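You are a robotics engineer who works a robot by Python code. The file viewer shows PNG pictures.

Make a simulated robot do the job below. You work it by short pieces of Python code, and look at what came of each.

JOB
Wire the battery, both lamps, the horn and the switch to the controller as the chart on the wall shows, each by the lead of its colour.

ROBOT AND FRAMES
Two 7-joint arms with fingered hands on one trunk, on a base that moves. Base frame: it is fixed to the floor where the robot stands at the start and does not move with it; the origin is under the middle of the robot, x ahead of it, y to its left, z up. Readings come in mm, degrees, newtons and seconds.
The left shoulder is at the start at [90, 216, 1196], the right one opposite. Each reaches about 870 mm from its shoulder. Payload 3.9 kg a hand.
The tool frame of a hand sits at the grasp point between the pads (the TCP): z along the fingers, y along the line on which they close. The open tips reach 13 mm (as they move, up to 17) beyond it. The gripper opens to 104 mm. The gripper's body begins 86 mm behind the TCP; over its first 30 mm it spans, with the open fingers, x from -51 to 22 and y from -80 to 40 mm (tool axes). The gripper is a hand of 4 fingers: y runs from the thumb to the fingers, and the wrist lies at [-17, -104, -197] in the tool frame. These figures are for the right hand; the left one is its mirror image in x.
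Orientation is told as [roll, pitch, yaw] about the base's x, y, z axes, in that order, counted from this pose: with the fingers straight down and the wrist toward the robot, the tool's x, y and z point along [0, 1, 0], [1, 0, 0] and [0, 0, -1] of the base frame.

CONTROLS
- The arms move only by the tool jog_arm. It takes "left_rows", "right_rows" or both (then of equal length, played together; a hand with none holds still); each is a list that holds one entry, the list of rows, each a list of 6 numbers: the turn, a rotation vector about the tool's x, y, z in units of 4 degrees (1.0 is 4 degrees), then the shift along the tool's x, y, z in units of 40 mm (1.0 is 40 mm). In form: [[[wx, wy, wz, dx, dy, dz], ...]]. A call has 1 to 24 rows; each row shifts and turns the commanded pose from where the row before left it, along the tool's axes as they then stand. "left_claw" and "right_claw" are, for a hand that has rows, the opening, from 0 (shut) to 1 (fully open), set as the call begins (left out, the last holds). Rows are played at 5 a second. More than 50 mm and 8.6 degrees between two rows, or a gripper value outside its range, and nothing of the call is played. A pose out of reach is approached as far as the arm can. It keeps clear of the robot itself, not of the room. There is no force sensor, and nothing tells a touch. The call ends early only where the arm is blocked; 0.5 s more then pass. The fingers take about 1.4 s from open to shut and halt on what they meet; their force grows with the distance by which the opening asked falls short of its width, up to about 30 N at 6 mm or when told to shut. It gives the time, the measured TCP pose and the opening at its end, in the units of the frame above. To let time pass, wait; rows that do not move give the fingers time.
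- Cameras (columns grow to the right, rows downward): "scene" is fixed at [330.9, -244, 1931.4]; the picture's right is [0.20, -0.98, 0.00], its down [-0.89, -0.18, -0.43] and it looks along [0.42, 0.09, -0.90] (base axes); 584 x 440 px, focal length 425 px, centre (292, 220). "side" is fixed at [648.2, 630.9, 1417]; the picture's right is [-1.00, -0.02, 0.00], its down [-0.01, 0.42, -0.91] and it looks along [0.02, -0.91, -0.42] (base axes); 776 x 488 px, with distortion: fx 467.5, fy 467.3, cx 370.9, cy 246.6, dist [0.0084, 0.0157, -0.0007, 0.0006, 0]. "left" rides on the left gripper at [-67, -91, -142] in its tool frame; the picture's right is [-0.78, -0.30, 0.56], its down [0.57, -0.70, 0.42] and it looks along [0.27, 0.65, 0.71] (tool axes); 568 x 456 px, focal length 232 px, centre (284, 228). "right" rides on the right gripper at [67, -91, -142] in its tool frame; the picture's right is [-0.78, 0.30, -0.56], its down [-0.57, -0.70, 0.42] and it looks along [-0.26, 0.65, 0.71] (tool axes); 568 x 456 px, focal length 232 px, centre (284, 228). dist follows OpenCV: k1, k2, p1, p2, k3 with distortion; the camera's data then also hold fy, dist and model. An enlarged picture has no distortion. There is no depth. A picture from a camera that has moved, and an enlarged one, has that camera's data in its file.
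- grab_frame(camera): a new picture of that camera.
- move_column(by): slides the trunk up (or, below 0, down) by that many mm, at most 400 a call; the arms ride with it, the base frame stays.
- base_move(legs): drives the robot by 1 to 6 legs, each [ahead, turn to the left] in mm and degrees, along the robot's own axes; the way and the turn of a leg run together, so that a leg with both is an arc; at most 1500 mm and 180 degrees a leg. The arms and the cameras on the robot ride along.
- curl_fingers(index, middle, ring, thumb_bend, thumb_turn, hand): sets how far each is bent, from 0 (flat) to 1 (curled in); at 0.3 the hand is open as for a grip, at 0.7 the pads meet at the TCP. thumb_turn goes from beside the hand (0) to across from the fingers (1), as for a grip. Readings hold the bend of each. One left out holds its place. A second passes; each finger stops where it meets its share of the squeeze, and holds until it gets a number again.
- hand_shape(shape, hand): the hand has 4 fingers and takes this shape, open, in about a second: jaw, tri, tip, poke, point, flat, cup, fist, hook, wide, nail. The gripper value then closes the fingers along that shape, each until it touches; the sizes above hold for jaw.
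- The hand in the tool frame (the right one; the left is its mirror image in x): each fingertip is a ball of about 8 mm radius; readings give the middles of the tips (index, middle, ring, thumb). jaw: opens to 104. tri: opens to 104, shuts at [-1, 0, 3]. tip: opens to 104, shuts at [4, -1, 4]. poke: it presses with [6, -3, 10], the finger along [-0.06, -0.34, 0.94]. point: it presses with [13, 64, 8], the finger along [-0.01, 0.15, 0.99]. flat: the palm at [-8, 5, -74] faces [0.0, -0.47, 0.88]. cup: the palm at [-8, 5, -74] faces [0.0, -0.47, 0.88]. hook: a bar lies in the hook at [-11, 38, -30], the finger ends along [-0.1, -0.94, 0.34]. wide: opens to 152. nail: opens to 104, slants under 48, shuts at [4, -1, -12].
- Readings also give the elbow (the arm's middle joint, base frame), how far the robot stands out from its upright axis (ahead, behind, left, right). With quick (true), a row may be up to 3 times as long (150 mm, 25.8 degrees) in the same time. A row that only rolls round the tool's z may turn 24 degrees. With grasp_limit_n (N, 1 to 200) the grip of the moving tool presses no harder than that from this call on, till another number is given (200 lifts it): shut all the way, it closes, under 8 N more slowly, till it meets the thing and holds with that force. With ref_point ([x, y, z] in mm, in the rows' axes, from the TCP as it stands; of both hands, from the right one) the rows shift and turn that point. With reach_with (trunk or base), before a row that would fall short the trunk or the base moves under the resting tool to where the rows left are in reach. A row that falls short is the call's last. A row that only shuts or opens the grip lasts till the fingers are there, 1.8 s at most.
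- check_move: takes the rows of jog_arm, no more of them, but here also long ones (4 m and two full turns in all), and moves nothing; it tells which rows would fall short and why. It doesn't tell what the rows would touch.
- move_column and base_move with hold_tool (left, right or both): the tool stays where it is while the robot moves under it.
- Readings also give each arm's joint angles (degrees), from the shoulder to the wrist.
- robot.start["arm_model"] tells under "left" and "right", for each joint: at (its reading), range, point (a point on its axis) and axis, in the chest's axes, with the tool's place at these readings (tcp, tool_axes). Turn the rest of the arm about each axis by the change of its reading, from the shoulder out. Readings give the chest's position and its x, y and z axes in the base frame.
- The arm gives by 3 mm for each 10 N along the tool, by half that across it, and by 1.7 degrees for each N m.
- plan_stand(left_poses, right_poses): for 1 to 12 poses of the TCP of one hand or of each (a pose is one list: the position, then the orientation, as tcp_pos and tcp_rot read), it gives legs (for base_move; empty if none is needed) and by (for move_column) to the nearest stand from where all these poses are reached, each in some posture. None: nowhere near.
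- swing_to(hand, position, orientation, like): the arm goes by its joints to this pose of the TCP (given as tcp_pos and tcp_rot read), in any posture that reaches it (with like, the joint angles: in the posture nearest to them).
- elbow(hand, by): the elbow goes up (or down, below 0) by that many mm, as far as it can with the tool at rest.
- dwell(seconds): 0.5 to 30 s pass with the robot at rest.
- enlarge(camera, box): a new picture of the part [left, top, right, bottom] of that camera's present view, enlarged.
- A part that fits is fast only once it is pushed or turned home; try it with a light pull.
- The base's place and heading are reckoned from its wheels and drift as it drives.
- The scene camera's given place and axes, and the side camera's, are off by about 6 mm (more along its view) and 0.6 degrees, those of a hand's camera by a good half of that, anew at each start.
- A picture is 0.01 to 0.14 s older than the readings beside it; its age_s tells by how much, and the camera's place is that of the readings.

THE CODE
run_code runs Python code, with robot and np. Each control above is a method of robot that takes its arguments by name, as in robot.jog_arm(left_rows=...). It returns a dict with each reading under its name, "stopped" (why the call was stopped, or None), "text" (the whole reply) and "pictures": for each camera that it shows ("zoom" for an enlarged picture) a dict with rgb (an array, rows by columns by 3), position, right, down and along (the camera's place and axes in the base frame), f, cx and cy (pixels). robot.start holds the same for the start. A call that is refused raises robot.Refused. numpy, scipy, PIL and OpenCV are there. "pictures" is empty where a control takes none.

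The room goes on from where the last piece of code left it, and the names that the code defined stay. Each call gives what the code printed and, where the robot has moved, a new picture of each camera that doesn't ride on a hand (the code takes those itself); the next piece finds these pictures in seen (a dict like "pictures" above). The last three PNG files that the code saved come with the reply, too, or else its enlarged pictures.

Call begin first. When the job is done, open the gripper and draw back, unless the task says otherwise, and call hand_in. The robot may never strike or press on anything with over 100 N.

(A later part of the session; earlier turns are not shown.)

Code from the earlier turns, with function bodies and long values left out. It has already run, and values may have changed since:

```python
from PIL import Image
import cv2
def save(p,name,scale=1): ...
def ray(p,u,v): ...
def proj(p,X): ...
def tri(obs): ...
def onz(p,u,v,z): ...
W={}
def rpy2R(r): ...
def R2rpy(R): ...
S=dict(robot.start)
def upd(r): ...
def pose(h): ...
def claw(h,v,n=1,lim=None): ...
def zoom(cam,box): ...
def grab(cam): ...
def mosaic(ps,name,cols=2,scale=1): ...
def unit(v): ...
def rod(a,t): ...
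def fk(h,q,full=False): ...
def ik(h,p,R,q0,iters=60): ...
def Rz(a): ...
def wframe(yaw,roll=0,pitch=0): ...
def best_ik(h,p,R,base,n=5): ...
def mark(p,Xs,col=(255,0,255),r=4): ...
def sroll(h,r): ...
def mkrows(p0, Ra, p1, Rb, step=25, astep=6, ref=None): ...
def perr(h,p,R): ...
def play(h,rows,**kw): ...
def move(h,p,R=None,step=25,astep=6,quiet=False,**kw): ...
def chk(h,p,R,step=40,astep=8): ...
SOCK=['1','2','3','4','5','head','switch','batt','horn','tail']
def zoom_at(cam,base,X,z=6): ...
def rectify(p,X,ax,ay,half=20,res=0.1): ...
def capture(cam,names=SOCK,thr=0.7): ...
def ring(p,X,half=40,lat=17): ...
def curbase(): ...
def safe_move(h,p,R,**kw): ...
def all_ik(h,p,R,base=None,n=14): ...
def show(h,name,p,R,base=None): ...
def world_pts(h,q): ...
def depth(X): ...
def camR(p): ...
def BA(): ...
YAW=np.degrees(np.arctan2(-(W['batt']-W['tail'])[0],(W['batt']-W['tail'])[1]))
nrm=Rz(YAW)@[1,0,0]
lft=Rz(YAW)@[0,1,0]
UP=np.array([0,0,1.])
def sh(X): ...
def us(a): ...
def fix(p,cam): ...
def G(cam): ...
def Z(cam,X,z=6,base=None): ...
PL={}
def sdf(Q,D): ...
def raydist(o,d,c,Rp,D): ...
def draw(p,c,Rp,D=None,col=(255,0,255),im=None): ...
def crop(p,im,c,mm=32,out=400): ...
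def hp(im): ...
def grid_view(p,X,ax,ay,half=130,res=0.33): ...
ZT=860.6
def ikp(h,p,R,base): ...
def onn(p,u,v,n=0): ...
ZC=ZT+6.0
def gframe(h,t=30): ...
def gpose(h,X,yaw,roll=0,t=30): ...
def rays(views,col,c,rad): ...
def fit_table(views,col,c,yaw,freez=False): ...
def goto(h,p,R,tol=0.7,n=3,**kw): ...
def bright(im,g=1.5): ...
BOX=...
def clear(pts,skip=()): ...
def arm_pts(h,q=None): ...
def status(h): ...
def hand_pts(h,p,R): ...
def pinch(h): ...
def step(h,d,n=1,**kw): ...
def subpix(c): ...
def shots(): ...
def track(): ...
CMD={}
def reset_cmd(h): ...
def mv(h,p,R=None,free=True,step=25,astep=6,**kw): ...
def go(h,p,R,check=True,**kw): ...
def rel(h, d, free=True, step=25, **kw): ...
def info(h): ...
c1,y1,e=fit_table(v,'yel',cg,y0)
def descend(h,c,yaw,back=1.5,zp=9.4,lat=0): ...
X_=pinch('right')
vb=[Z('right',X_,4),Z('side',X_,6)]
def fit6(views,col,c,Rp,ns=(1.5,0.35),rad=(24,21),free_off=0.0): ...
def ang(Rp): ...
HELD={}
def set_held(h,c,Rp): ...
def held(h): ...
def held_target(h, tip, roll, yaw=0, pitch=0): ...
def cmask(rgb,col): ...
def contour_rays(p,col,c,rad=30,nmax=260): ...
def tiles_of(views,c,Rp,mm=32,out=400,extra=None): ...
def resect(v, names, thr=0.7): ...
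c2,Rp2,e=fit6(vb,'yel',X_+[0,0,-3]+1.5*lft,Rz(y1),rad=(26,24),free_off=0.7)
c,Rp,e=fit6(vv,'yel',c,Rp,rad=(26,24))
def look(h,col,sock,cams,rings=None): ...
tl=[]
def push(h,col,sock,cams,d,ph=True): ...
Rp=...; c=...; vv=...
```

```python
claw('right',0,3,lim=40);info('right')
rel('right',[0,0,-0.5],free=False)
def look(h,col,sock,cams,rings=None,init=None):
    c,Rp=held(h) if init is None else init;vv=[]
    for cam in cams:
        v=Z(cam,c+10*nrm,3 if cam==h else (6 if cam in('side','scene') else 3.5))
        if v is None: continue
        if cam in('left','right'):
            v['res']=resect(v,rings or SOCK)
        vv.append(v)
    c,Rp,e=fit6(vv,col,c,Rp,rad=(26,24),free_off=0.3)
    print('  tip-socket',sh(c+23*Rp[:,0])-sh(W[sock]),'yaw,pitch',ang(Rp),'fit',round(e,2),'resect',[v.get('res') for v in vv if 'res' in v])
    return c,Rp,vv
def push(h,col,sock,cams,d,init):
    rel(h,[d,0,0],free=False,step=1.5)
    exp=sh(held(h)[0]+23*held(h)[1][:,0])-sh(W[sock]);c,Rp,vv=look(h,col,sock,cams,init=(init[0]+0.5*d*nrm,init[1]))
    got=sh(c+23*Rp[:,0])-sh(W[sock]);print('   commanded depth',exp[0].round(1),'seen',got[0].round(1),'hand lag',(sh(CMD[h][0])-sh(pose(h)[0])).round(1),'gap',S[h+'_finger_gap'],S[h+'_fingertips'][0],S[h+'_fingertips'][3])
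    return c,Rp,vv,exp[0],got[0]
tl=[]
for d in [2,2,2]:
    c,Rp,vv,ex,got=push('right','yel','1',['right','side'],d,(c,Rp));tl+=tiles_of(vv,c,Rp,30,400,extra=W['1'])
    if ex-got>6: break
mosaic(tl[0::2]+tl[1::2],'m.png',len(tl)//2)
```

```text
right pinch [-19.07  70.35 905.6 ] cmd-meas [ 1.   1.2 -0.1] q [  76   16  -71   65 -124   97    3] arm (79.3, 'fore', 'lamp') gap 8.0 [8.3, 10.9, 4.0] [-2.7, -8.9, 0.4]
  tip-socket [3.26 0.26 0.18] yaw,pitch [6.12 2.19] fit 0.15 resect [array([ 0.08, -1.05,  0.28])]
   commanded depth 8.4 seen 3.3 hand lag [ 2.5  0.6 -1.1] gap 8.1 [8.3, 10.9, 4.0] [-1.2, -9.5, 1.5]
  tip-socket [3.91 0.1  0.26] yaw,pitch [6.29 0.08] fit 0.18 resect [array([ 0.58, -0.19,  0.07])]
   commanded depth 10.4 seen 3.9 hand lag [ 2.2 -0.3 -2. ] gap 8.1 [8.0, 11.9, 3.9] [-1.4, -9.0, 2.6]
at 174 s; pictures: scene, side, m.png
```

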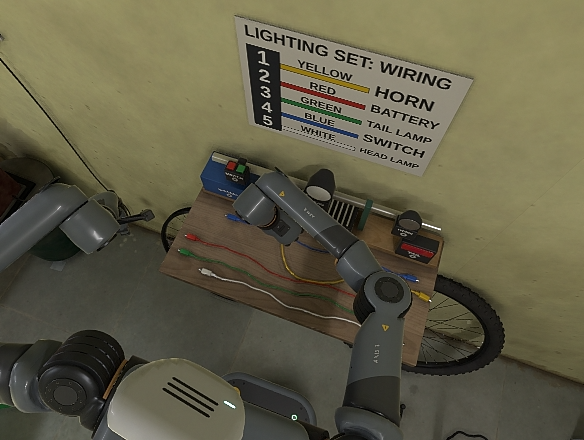

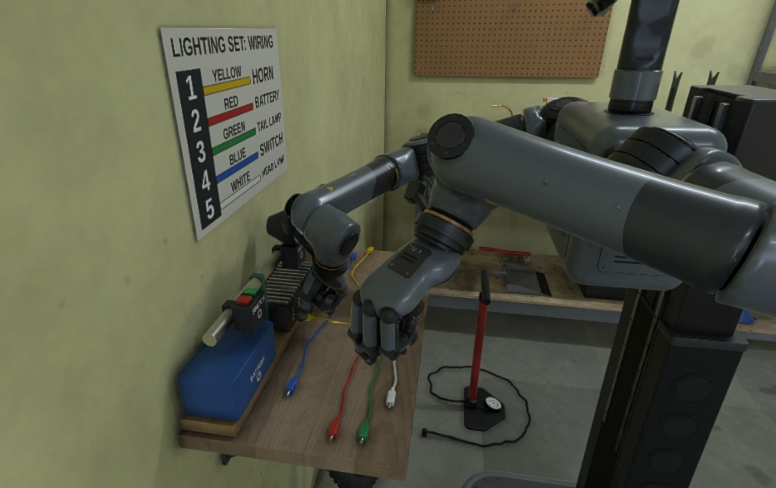

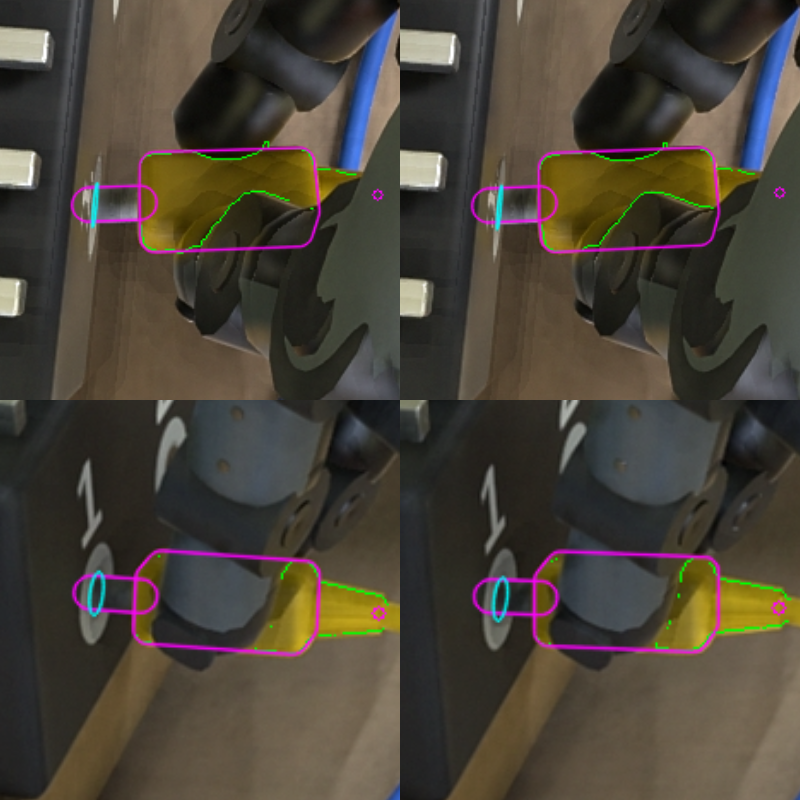

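```python
rel('right',[0,1.8,0],free=False,step=1)
tl=[]
for d in [0,1.5,1.5]:
    c,Rp,vv,ex,got=push('right','yel','1',['right','side'],d,(c,Rp));tl+=tiles_of(vv,c,Rp,30,400,extra=W['1'])
    if ex-got>8 or got>9.5: break
mosaic(tl[0::2]+tl[1::2],'m.png',len(tl)//2)
```

```text
tip-socket [3.02 1.26 0.98] yaw,pitch [ 3.85 -0.19] fit 0.22 resect [None]
   commanded depth 10.4 seen 3.0 hand lag [ 3.5  0.4 -1.2] gap 8.1 [8.0, 11.9, 3.9] [-0.2, -9.3, 1.4]
  tip-socket [ 4.21 -0.73 -0.27] yaw,pitch [3.08 0.21] fit 0.21 resect [None]
   commanded depth 11.9 seen 4.2 hand lag [ 4.9  0.7 -1.5] gap 8.1 [8.0, 11.9, 3.9] [-0.2, -9.3, 1.4]
  tip-socket [5.55 0.07 0.54] yaw,pitch [2.68 0.53] fit 0.18 resect [array([-0.06, -0.87,  0.24])]
   commanded depth 13.4 seen 5.5 hand lag [ 5.  -0.3 -1.3] gap 8.1 [8.0, 11.9, 3.9] [-0.2, -9.3, 1.4]
at 176 s; pictures: scene, side, m.png
```

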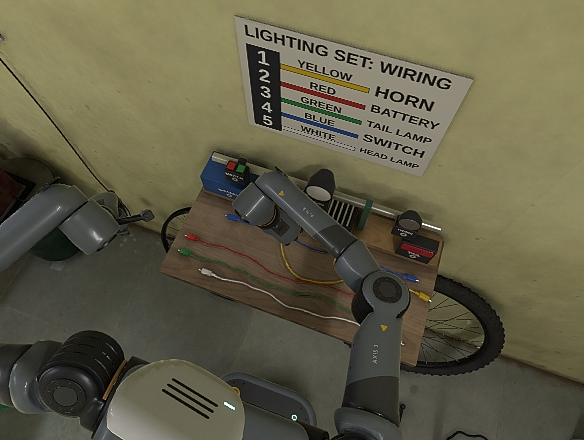

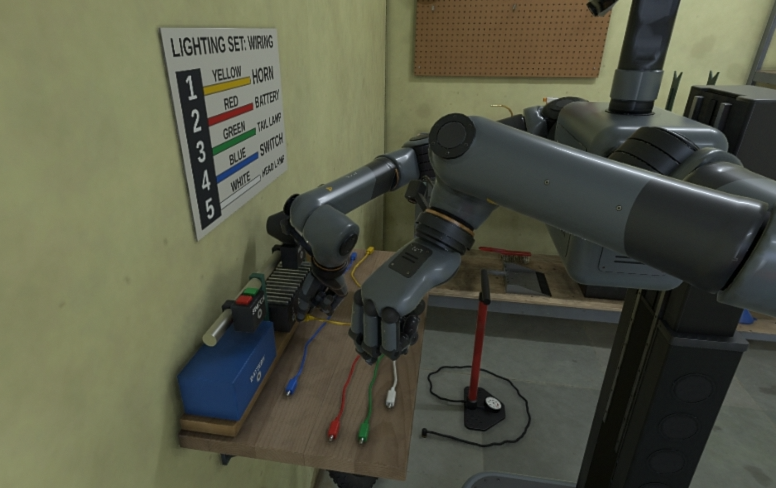

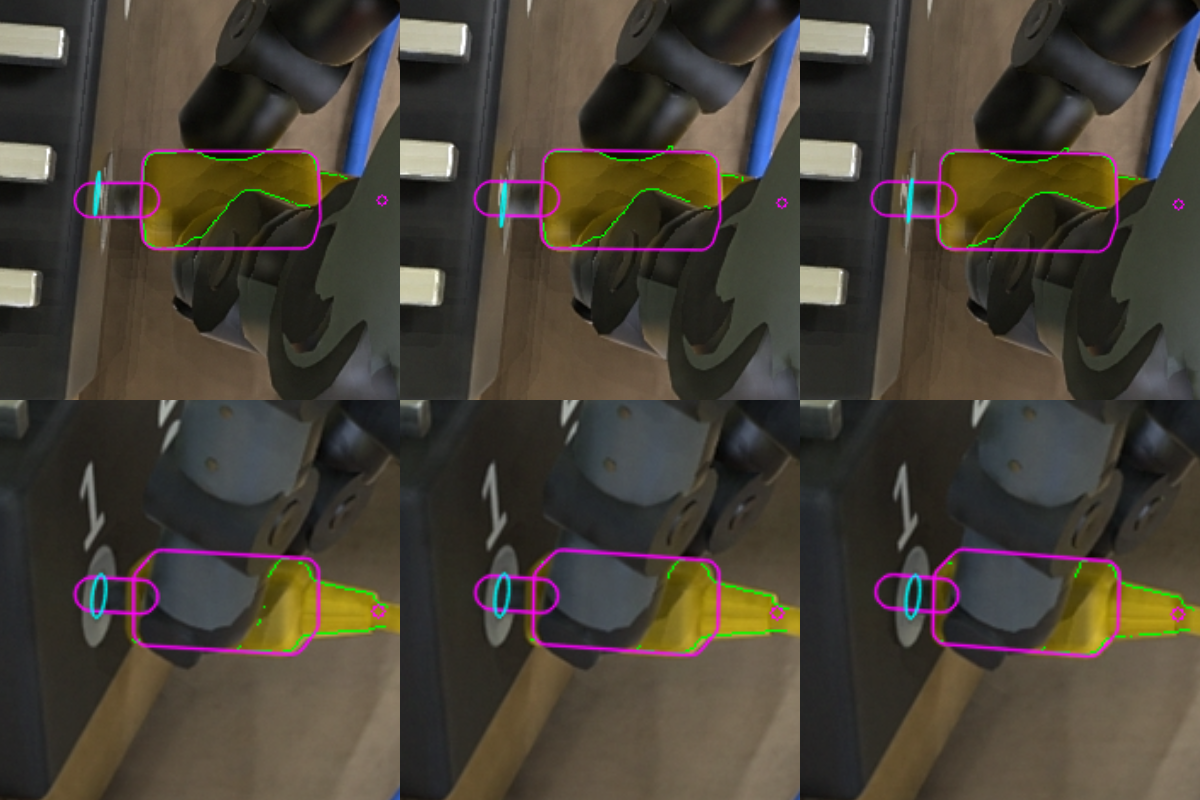

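```python
tl=[]
for d in [1.5,1.5,1.5,1.5]:
    c,Rp,vv,ex,got=push('right','yel','1',['side','right'],d,(c,Rp));tl+=tiles_of(vv,c,Rp,30,400,extra=W['1']);print(sh(vv[1]['position']),R2rpy(CMD['right'][1])-S['right_tcp_rot'])
    if ex-got>10.5 or got>9.6: break
mosaic(tl[0::2]+tl[1::2],'m.png',len(tl)//2)
```

```text
tip-socket [ 7.72  0.18 -0.17] yaw,pitch [ 2.29 -0.72] fit 0.19 resect [None]
   commanded depth 14.9 seen 7.7 hand lag [ 4.5 -0.1 -0.7] gap 8.1 [8.0, 11.9, 3.9] [-0.2, -9.3, 1.4]
[  -8.94   84.85 1083.48] [-0.06  0.28  0.09]
  tip-socket [ 8.59 -0.22 -0.  ] yaw,pitch [2.31 0.  ] fit 0.22 resect [None]
   commanded depth 16.4 seen 8.6 hand lag [ 5.1 -0.5 -0.9] gap 8.1 [8.0, 11.9, 3.9] [-0.2, -9.3, 1.4]
[  -8.45   84.31 1082.87] [-0.06  0.28 -0.01]
  tip-socket [ 9.35 -0.25  0.23] yaw,pitch [ 0.19 -0.84] fit 0.17 resect [None]
   commanded depth 17.9 seen 9.4 hand lag [ 6.8 -0.5 -1.7] gap 8.2 [8.0, 11.9, 3.9] [0.6, -9.2, 2.5]
[  -7.57   85.14 1082.98] [ 0.04  0.28 -0.01]
  tip-socket [ 9.28 -0.31 -0.42] yaw,pitch [ 0.2  -1.36] fit 0.19 resect [None]
   commanded depth 19.4 seen 9.3 hand lag [ 8.  -0.5 -1.7] gap 8.2 [8.0, 11.9, 3.9] [0.6, -9.2, 2.5]
[  -7.16   85.1  1082.98] [ 0.14  0.28 -0.01]
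at 178 s; pictures: scene, side, m.png
```

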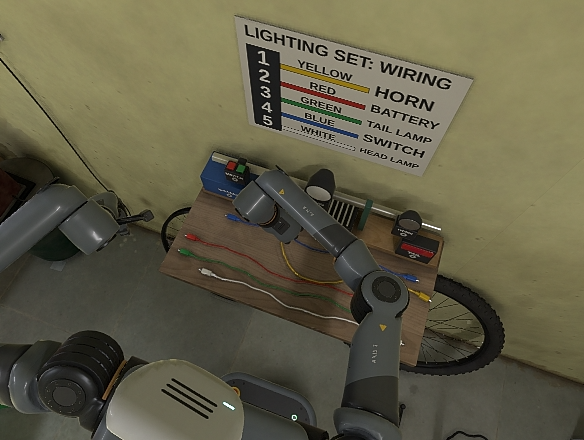

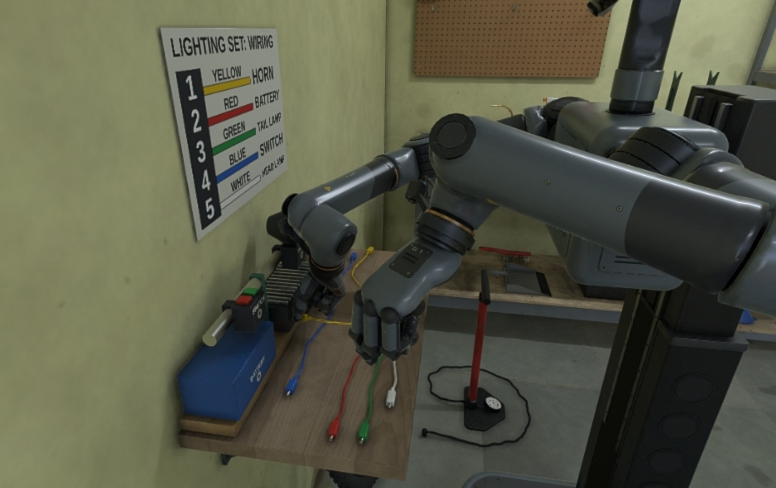

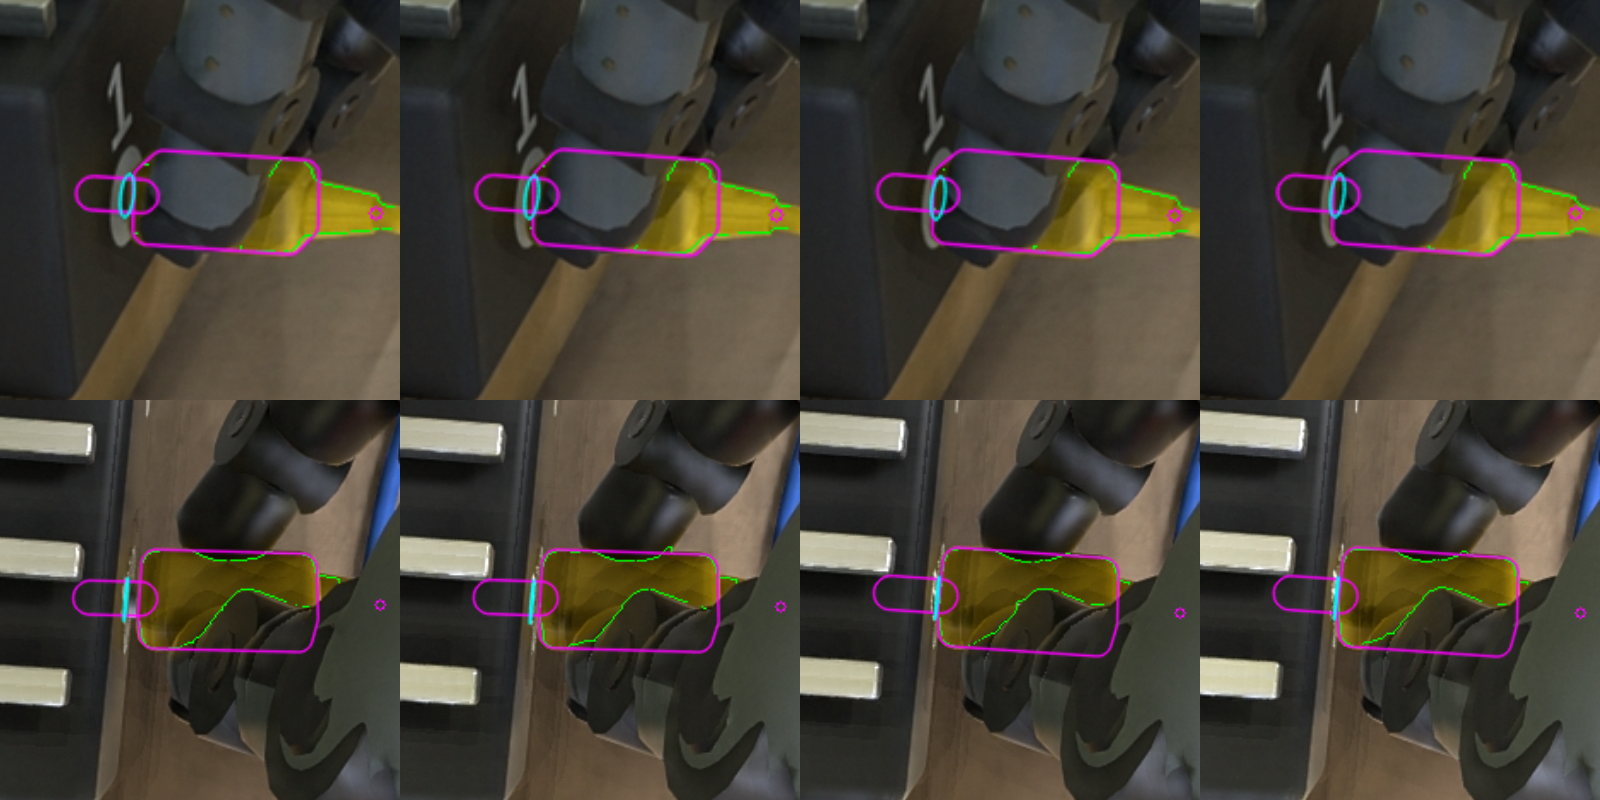

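```python
for d in [-8,-2.5]:
    c,Rp,vv,ex,got=push('right','yel','1',['side','right'],d,(c-0.5*d*nrm,Rp))
rel('right',[2,0,0],free=False,step=2)
claw('right',0.2,3);info('right')
def withdraw(h,up=30,back=15):
    F=CMD[h][1]@gframe(h)[1];mv(h,CMD[h][0]-18*F[:,2]-5*nrm,step=5,free=False);mv(h,CMD[h][0]-(up-18)*F[:,2]-back*nrm,step=10)
withdraw('right',45,35);info('right')
c,Rp,vv=look('right','yel','1',['side','right'],init=(c,Rp))
mosaic(tiles_of(vv,c,Rp,35,450,extra=W['1']),'m.png',2)
go('right',*gpose('right',us([-150,-100,1040]),YAW+20,10))
go('right',*gpose('right',us([-220,-430,1080]),YAW+30,10));info('right')
```

```text
tip-socket [ 9.56 -0.34 -0.21] yaw,pitch [-0.89 -0.69] fit 0.18 resect [array([ 0.12,  0.17, -0.05])]
   commanded depth 11.4 seen 9.6 hand lag [ 1.6 -0.2 -1.1] gap 8.2 [8.3, 10.2, 3.9] [1.9, -10.3, 2.0]
  tip-socket [ 9.4  -0.04  0.18] yaw,pitch [-1.77 -0.05] fit 0.15 resect [array([ 0.48,  0.31, -0.08])]
   commanded depth 8.9 seen 9.4 hand lag [0.6 0.  0.2] gap 10.2 [7.2, 10.7, 2.8] [1.6, -10.7, 1.7]
right pinch [-15.16  73.36 905.01] cmd-meas [ 1.6 -0.  -0. ] q [  76   15  -71   64 -124   96    2] arm (75.5, 'fore', 'lamp') gap 23.1 [8.1, 17.1, 4.0] [0.4, -18.8, 3.0]
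right pinch [-54.17  58.81 948.51] cmd-meas [ 0.7 -0.4 -0.6] q [  77   22  -70   79 -120  102    8] arm (112.3, 'fore', 'lamp') gap 23.1 [8.1, 17.1, 4.0] [0.4, -18.8, 3.0]
  tip-socket [ 9.43  0.36 -0.  ] yaw,pitch [-1.07  0.01] fit 0.13 resect [array([0.85, 0.19, 0.13])]
Traceback (most recent call last):
  File "code41", line 12, in <module>
    go('right',*gpose('right',us([-220,-430,1080]),YAW+30,10));info('right')
    ~~^^^^^^^^^^^^^^^^^^^^^^^^^^^^^^^^^^^^^^^^^^^^^^^^^^^^^^^^
  File "code32", line 20, in go
    if not t.startswith('every row is in reach'): raise RuntimeError('reach: '+t.split('\n')[0])
                                                  ^^^^^^^^^^^^^^^^^^^^^^^^^^^^^^^^^^^^^^^^^^^^^^
RuntimeError: reach: right hand would fall short: row 9 (row 9: joint 2 at its end (1 is at the shoulder); short by 21.0 mm and 0.0 degrees; another posture of the arm reaches the last pose; with reach_with the robot looks for a place from which the rows are in reach)
at 188 s; pictures: scene, side, m.png
```

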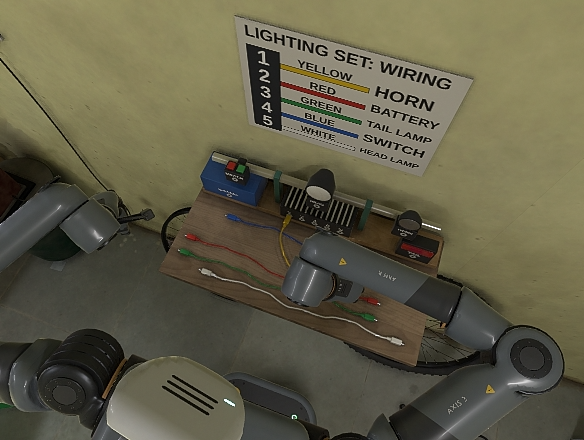

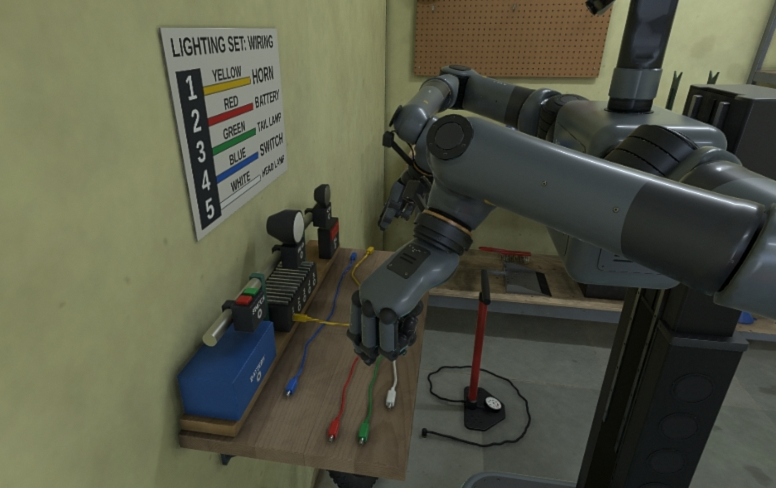

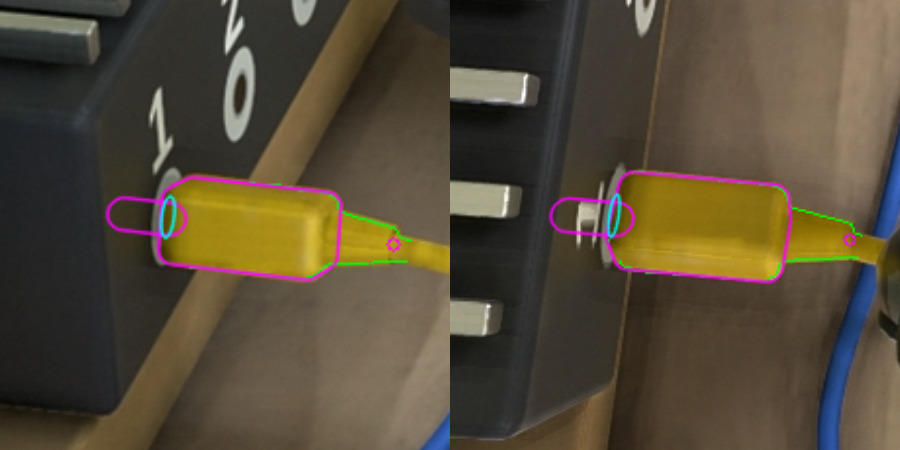

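```python
PARK={'right':gpose('right',us([-150,-520,1060]),YAW+20,20),'left':gpose('left',us([-150,520,1060]),YAW-20,-20)}
go('right',*PARK['right']);info('right');status('right')
def overview(name='o.png',sc=2.0):
    p=Z('scene',us([-120,0,880]),1.75)
    g1=np.arange(400,-400,-0.6);g2=np.arange(60,-330,-0.6);A,B=np.meshgrid(g1,g2)
    Pn=np.r_[W['3'][:2],ZC]+A[...,None]*lft+B[...,None]*nrm-p['position'];z=Pn@p['along']
    U=p['cx']+p['f']*(Pn@p['right'])/z;V=p['cy']+p['f']*(Pn@p['down'])/z
    im=bright(cv2.remap(p['rgb'],(U-0.5).astype('f4'),(V-0.5).astype('f4'),cv2.INTER_CUBIC),1.3)
    for l_ in range(-300,301,100):
        for n_ in range(0,-301,-100):
            u,v=int((400-l_)/0.6),int((60-n_)/0.6);cv2.drawMarker(im,(u,v),(0,255,255),cv2.MARKER_CROSS,7,1)
            if n_==-300: cv2.putText(im,str(l_),(u-15,v+20),0,0.5,(0,255,255),1)
    Image.fromarray(im).save(name)
def ov(u,v): return np.array([60-v*0.6,400-u*0.6,ZC])
overview()
```

```text
right pinch [-152.52 -521.39 1059.52] cmd-meas [0.5 0.3 0.1] q [ 75 130 -91 105 -80  55 -88] arm (299.2, 'fore', 'wall') gap 23.1 [8.1, 17.1, 4.0] [0.4, -18.8, 3.0]
right elbow [-584. -475. 1340.] arm clear (299.2, 'fore', 'wall') hand clear (233.5, 'cam', 'wall')
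at 192 s; pictures: scene, side, o.png
```

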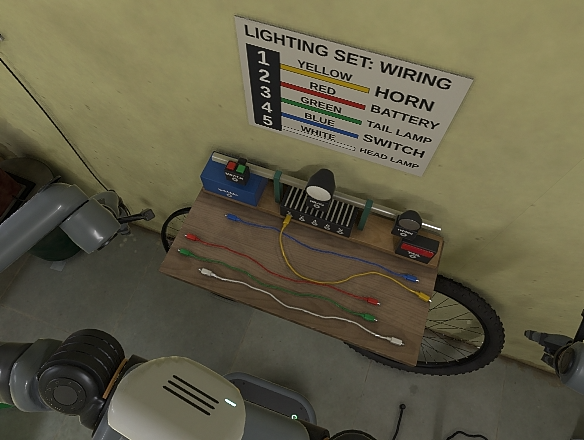

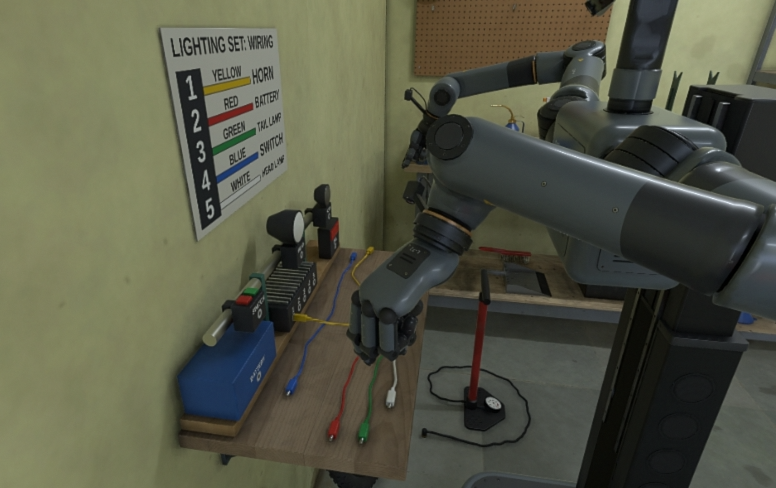

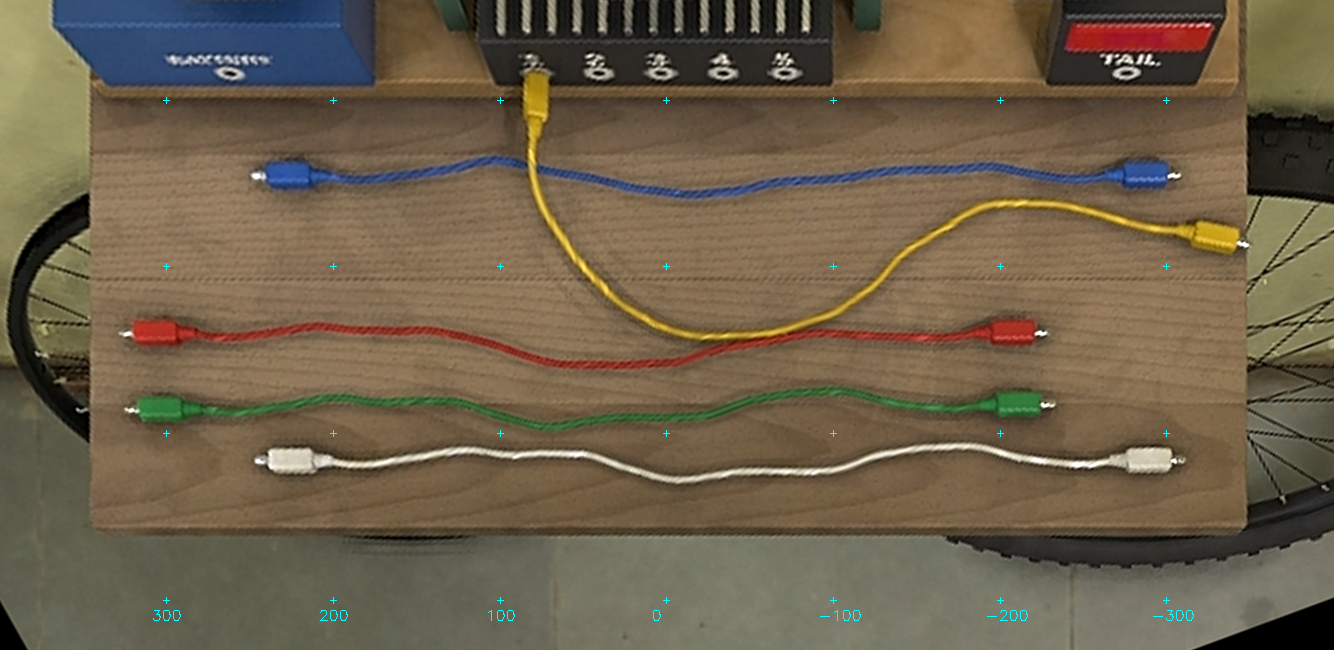

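```python
BOX['table']=([-258,-347,835],[100,346,ZT]);BOX['board']=([-7,-340,ZT],[100,340,880])
def hand_pts(h,p,R):
    s=1 if h=='right' else -1
    L=[('cam',[70,-99,-150],17),('brk',[45,-88,-160],10),('cuff',[-17,-71,-153],42),('wrist',[-17,-104,-197],52),('palm',[-3,0,-105],22),('palm',[-30,0,-105],22),('palm',[-13,-35,-120],30),('mcp',[12,27,-85],10.5),('pip',[11,32,-38],10),('ringk',[-35,23,-35],10),('thumb',[3,-37,-50],14)]
    return [(n,p+R@(np.array(x)*[s,1,1]),r) for n,x,r in L]
cb,yb,e=fit_table([Z('scene',PL['blueR']),Z('side',PL['blueR'])],'blue',PL['blueR'],YAW-90);print(sh(cb),yb-YAW,e)
claw('left',0.2,2);reset_cmd('left')
go('left',*gpose('left',us([-160,80,1050]),YAW-45));info('left');status('left')
go('left',*gpose('left',us([-120,-150,1000]),YAW-80));info('left');status('left')
if S['left_elbow'][2]<1170: upd(robot.elbow(hand='left',by=60));reset_cmd('left');status('left')
go('left',*gpose('left',cb-25*nrm+[0,0,60],yb));info('left');status('left')
go('left',*gpose('left',cb-8*nrm+[0,0,35],yb),step=10);info('left');status('left')
v=Z('left',cb,4);c1,y1,e=fit_table([v],'blue',cb,yb);print(sh(c1),y1-YAW,e)
vs_=Z('side',pinch('left')+[0,0,30],5);vr=Z('right',pinch('left')+[0,0,30],3)
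mosaic(tiles_of([v],cb,Rz(yb),45,480)+[x['rgb'] for x in (vs_,vr) if x is not None],'m.png',3)
```

```text
[ -44.84 -286.66  866.6 ] -89.55330284656343 0.19439501427241002
left pinch [-159.11   80.15 1051.9 ] cmd-meas [-0.2 -0.  -0.3] q [ 125   59 -110  133 -106   77  -11] arm (280.7, 'fore', 'lamp') gap 21.2 [-7.5, 17.2, 4.4] [0.3, -19.0, 2.5]
left elbow [-325.  345. 1422.] arm clear (280.7, 'fore', 'lamp') hand clear (164.3, 'pip', 'lamp')
left pinch [-121.4  -150.51  998.63] cmd-meas [0.4 0.2 0.4] q [ 115   26 -102  102 -114   58  -32] arm (211.8, 'fore', 'lamp') gap 21.2 [-7.5, 17.2, 4.4] [0.3, -19.0, 2.5]
left elbow [-253.  200. 1370.] arm clear (211.8, 'fore', 'lamp') hand clear (107.0, 'pip', 'horn')
left pinch [ -71.78 -287.91  922.18] cmd-meas [0.8 0.5 1.9] q [ 103    0 -101   61 -112   48  -55] arm (135.3, 'fore', 'horn') gap 21.2 [-7.5, 17.2, 4.4] [0.3, -19.0, 2.5]
left elbow [-249.   97. 1263.] arm clear (135.3, 'fore', 'horn') hand clear (26.8, 'pip', 'tail')
left pinch [ -50.58 -284.93  902.29] cmd-meas [-1.4 -1.1 -0.4] q [  98   -2 -100   54 -113   46  -60] arm (113.9, 'fore', 'horn') gap 21.2 [-7.5, 17.2, 4.4] [0.3, -19.0, 2.5]
left elbow [-247.   95. 1235.] arm clear (113.9, 'fore', 'horn') hand clear (5.6, 'pip', 'tail')
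[ -46.21 -286.67  866.6 ] -88.92632917769087 0.16331041440425276
at 201 s; pictures: scene, side
```

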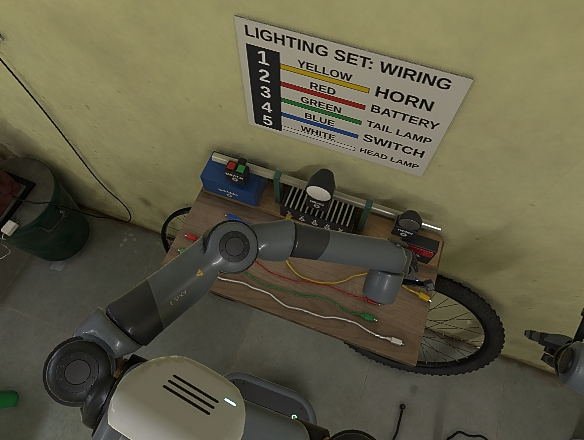

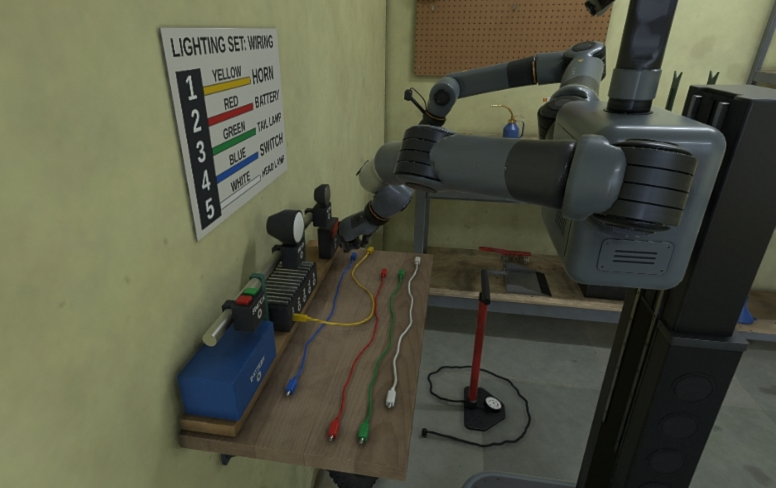

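View /workdir/runs/start0/m.png

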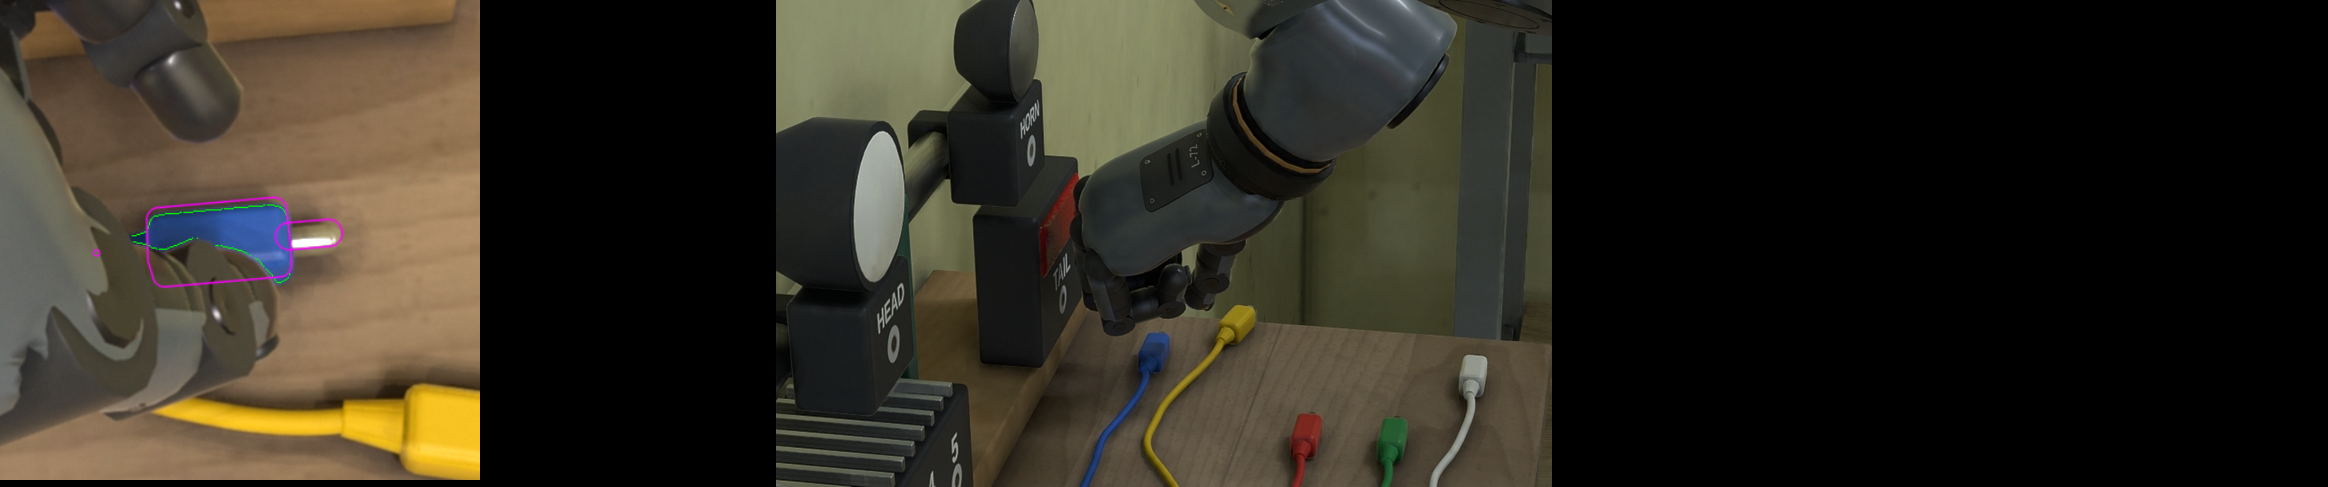

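```python
def mosaic(ps,name,cols=2,scale=1,H=None):
    ims=[Image.fromarray(p['rgb'] if isinstance(p,dict) else p) for p in ps if p is not None]
    H=H or min(i.height for i in ims);ims=[i.resize((int(i.width*H/i.height),H),Image.LANCZOS) for i in ims]
    rows=[ims[i:i+cols] for i in range(0,len(ims),cols)];w=max(sum(i.width for i in r) for r in rows)
    M=Image.new('RGB',(w,H*len(rows)))
    for j,r in enumerate(rows):
        x=0
        for im in r: M.paste(im,(x,j*H));x+=im.width
    s=min(scale,1800/M.width,1800/M.height)
    if s!=1: M=M.resize((int(M.width*s),int(M.height*s)),Image.LANCZOS)
    M.save(name)
def descend(h,c,yaw,back=3,zp=9.2,lat=0):
    X_=c-back*(Rz(yaw)@[1,0,0])+lat*(Rz(yaw)@[0,1,0]);X_[2]=ZT+zp
    for dz in(22,16,11,7): mv(h,*gpose(h,X_+[0,0,dz],yaw),step=6)
    mv(h,*gpose(h,X_,yaw),free=False,step=2.5);info(h)
def grip(h,c,yaw,back=3):
    claw(h,0,1,lim=20);claw(h,0,2);info(h)
    cg_,Gf=gframe(h);HELD[h]=(cg_+Gf@[back,0,2.8],Gf@np.diag([1,-1,-1.]))
cm=(cb+c1)/2
descend('left',cm,yb,lat=-2.5)
t1=[Z('left',cm,4),Z('side',cm+[0,0,30],6)]
grip('left',cm,yb)
rel('left',[-1,0,4],free=False,step=2);rel('left',[-15,0,21],step=5);claw('left',0,2,lim=40);info('left')
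c,Rp=held('left');v=Z('left',c,4)
mosaic([crop(t1[0],t1[0]['rgb'],cm,40,400),t1[1]]+tiles_of([v],c,Rp,40),'m.png',3)
```

```text
left pinch [ -48.05 -283.55  871.01] cmd-meas [-0.  -0.1 -1.2] q [  84   -3  -87   52 -131   51  -65] arm (112.2, 'fore', 'horn') gap 21.2 [-7.5, 17.2, 4.4] [0.3, -19.0, 2.5]
left pinch [ -47.96 -283.44  871.33] cmd-meas [-0.1 -0.2 -1.5] q [  84   -3  -87   52 -131   51  -65] arm (112.0, 'fore', 'horn') gap 9.6 [-8.6, 10.5, 4.1] [1.0, -11.4, 1.5]
left pinch [ -65.12 -283.61  896.72] cmd-meas [ 0.8 -0.  -1.4] q [  86    0  -86   60 -131   55  -62] arm (128.9, 'fore', 'horn') gap 10.5 [-7.8, 11.4, 3.3] [0.2, -12.4, 1.7]
at 210 s; pictures: scene, side, m.png
```

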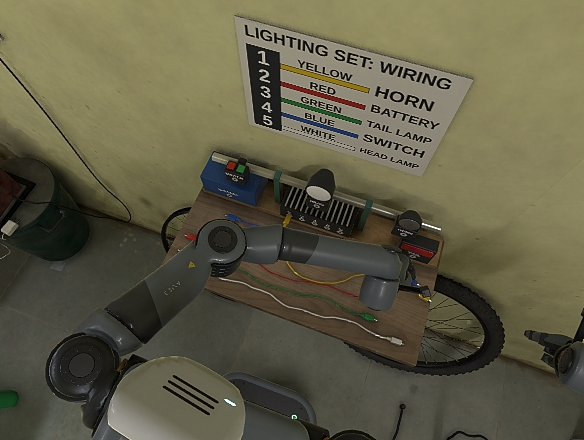

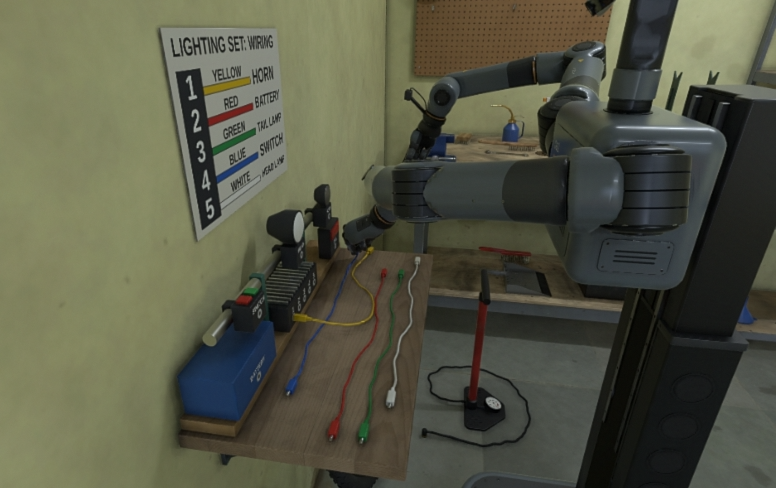

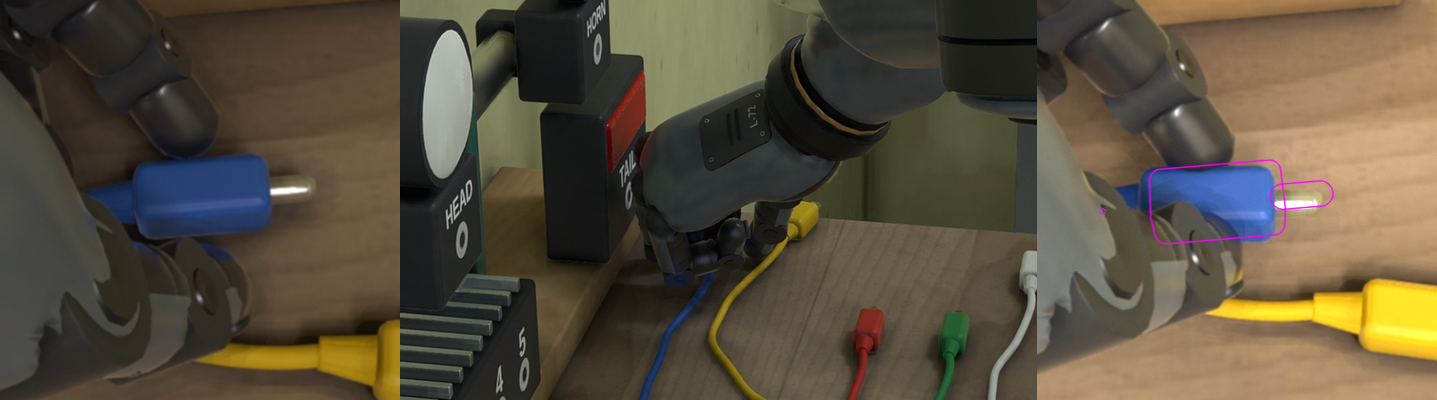

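```python
go('left',*held_target('left',us([-125,-255,945]),0,yaw=-80),step=12,astep=4)
go('left',*held_target('left',us([-110,-140,945]),8,yaw=-40),step=12,astep=4)
go('left',*held_target('left',us([-55,-55,925]),15,yaw=-8),step=12,astep=4)
go('left',*held_target('left',W['4']-22*nrm,15),step=10,astep=3);info('left');status('left')
go('right',*gpose('right',us([-140,-380,1020]),YAW,50))
go('right',*gpose('right',us([-110,-290,990]),YAW,70));info('right');status('right')
c,Rp,vv=look('left','blue','4',['left','side','right'])
mosaic(tiles_of(vv,c,Rp,40,450,extra=W['4']),'m.png',3)
```

```text
left pinch [-46.81 -34.31 904.32] cmd-meas [-0.8 -0.7  0.2] q [  78   19  -78   74 -121   98    7] arm (101.0, 'fore', 'lamp') gap 10.5 [-7.8, 11.4, 3.3] [0.2, -12.4, 1.7]
left elbow [-230.  223. 1180.] arm clear (101.0, 'fore', 'lamp') hand clear (37.4, 'cam', 'lamp')
right pinch [-108.29 -289.61  988.94] cmd-meas [-1.  -0.2  0.6] q [  69  110 -101  112  -40   41  -71] arm (218.0, 'fore', 'horn') gap 23.1 [8.1, 17.1, 4.0] [0.4, -18.8, 3.0]
right elbow [-496. -498. 1308.] arm clear (218.0, 'fore', 'horn') hand clear (100.6, 'pip', 'table')
  tip-socket [-22.57   1.93  -0.2 ] yaw,pitch [3.12 0.27] fit 0.23 resect [array([ 0.2 , -1.2 ,  0.07]), array([ 0.04, -0.29, -0.58])]
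at 222 s; pictures: scene, side, m.png
```

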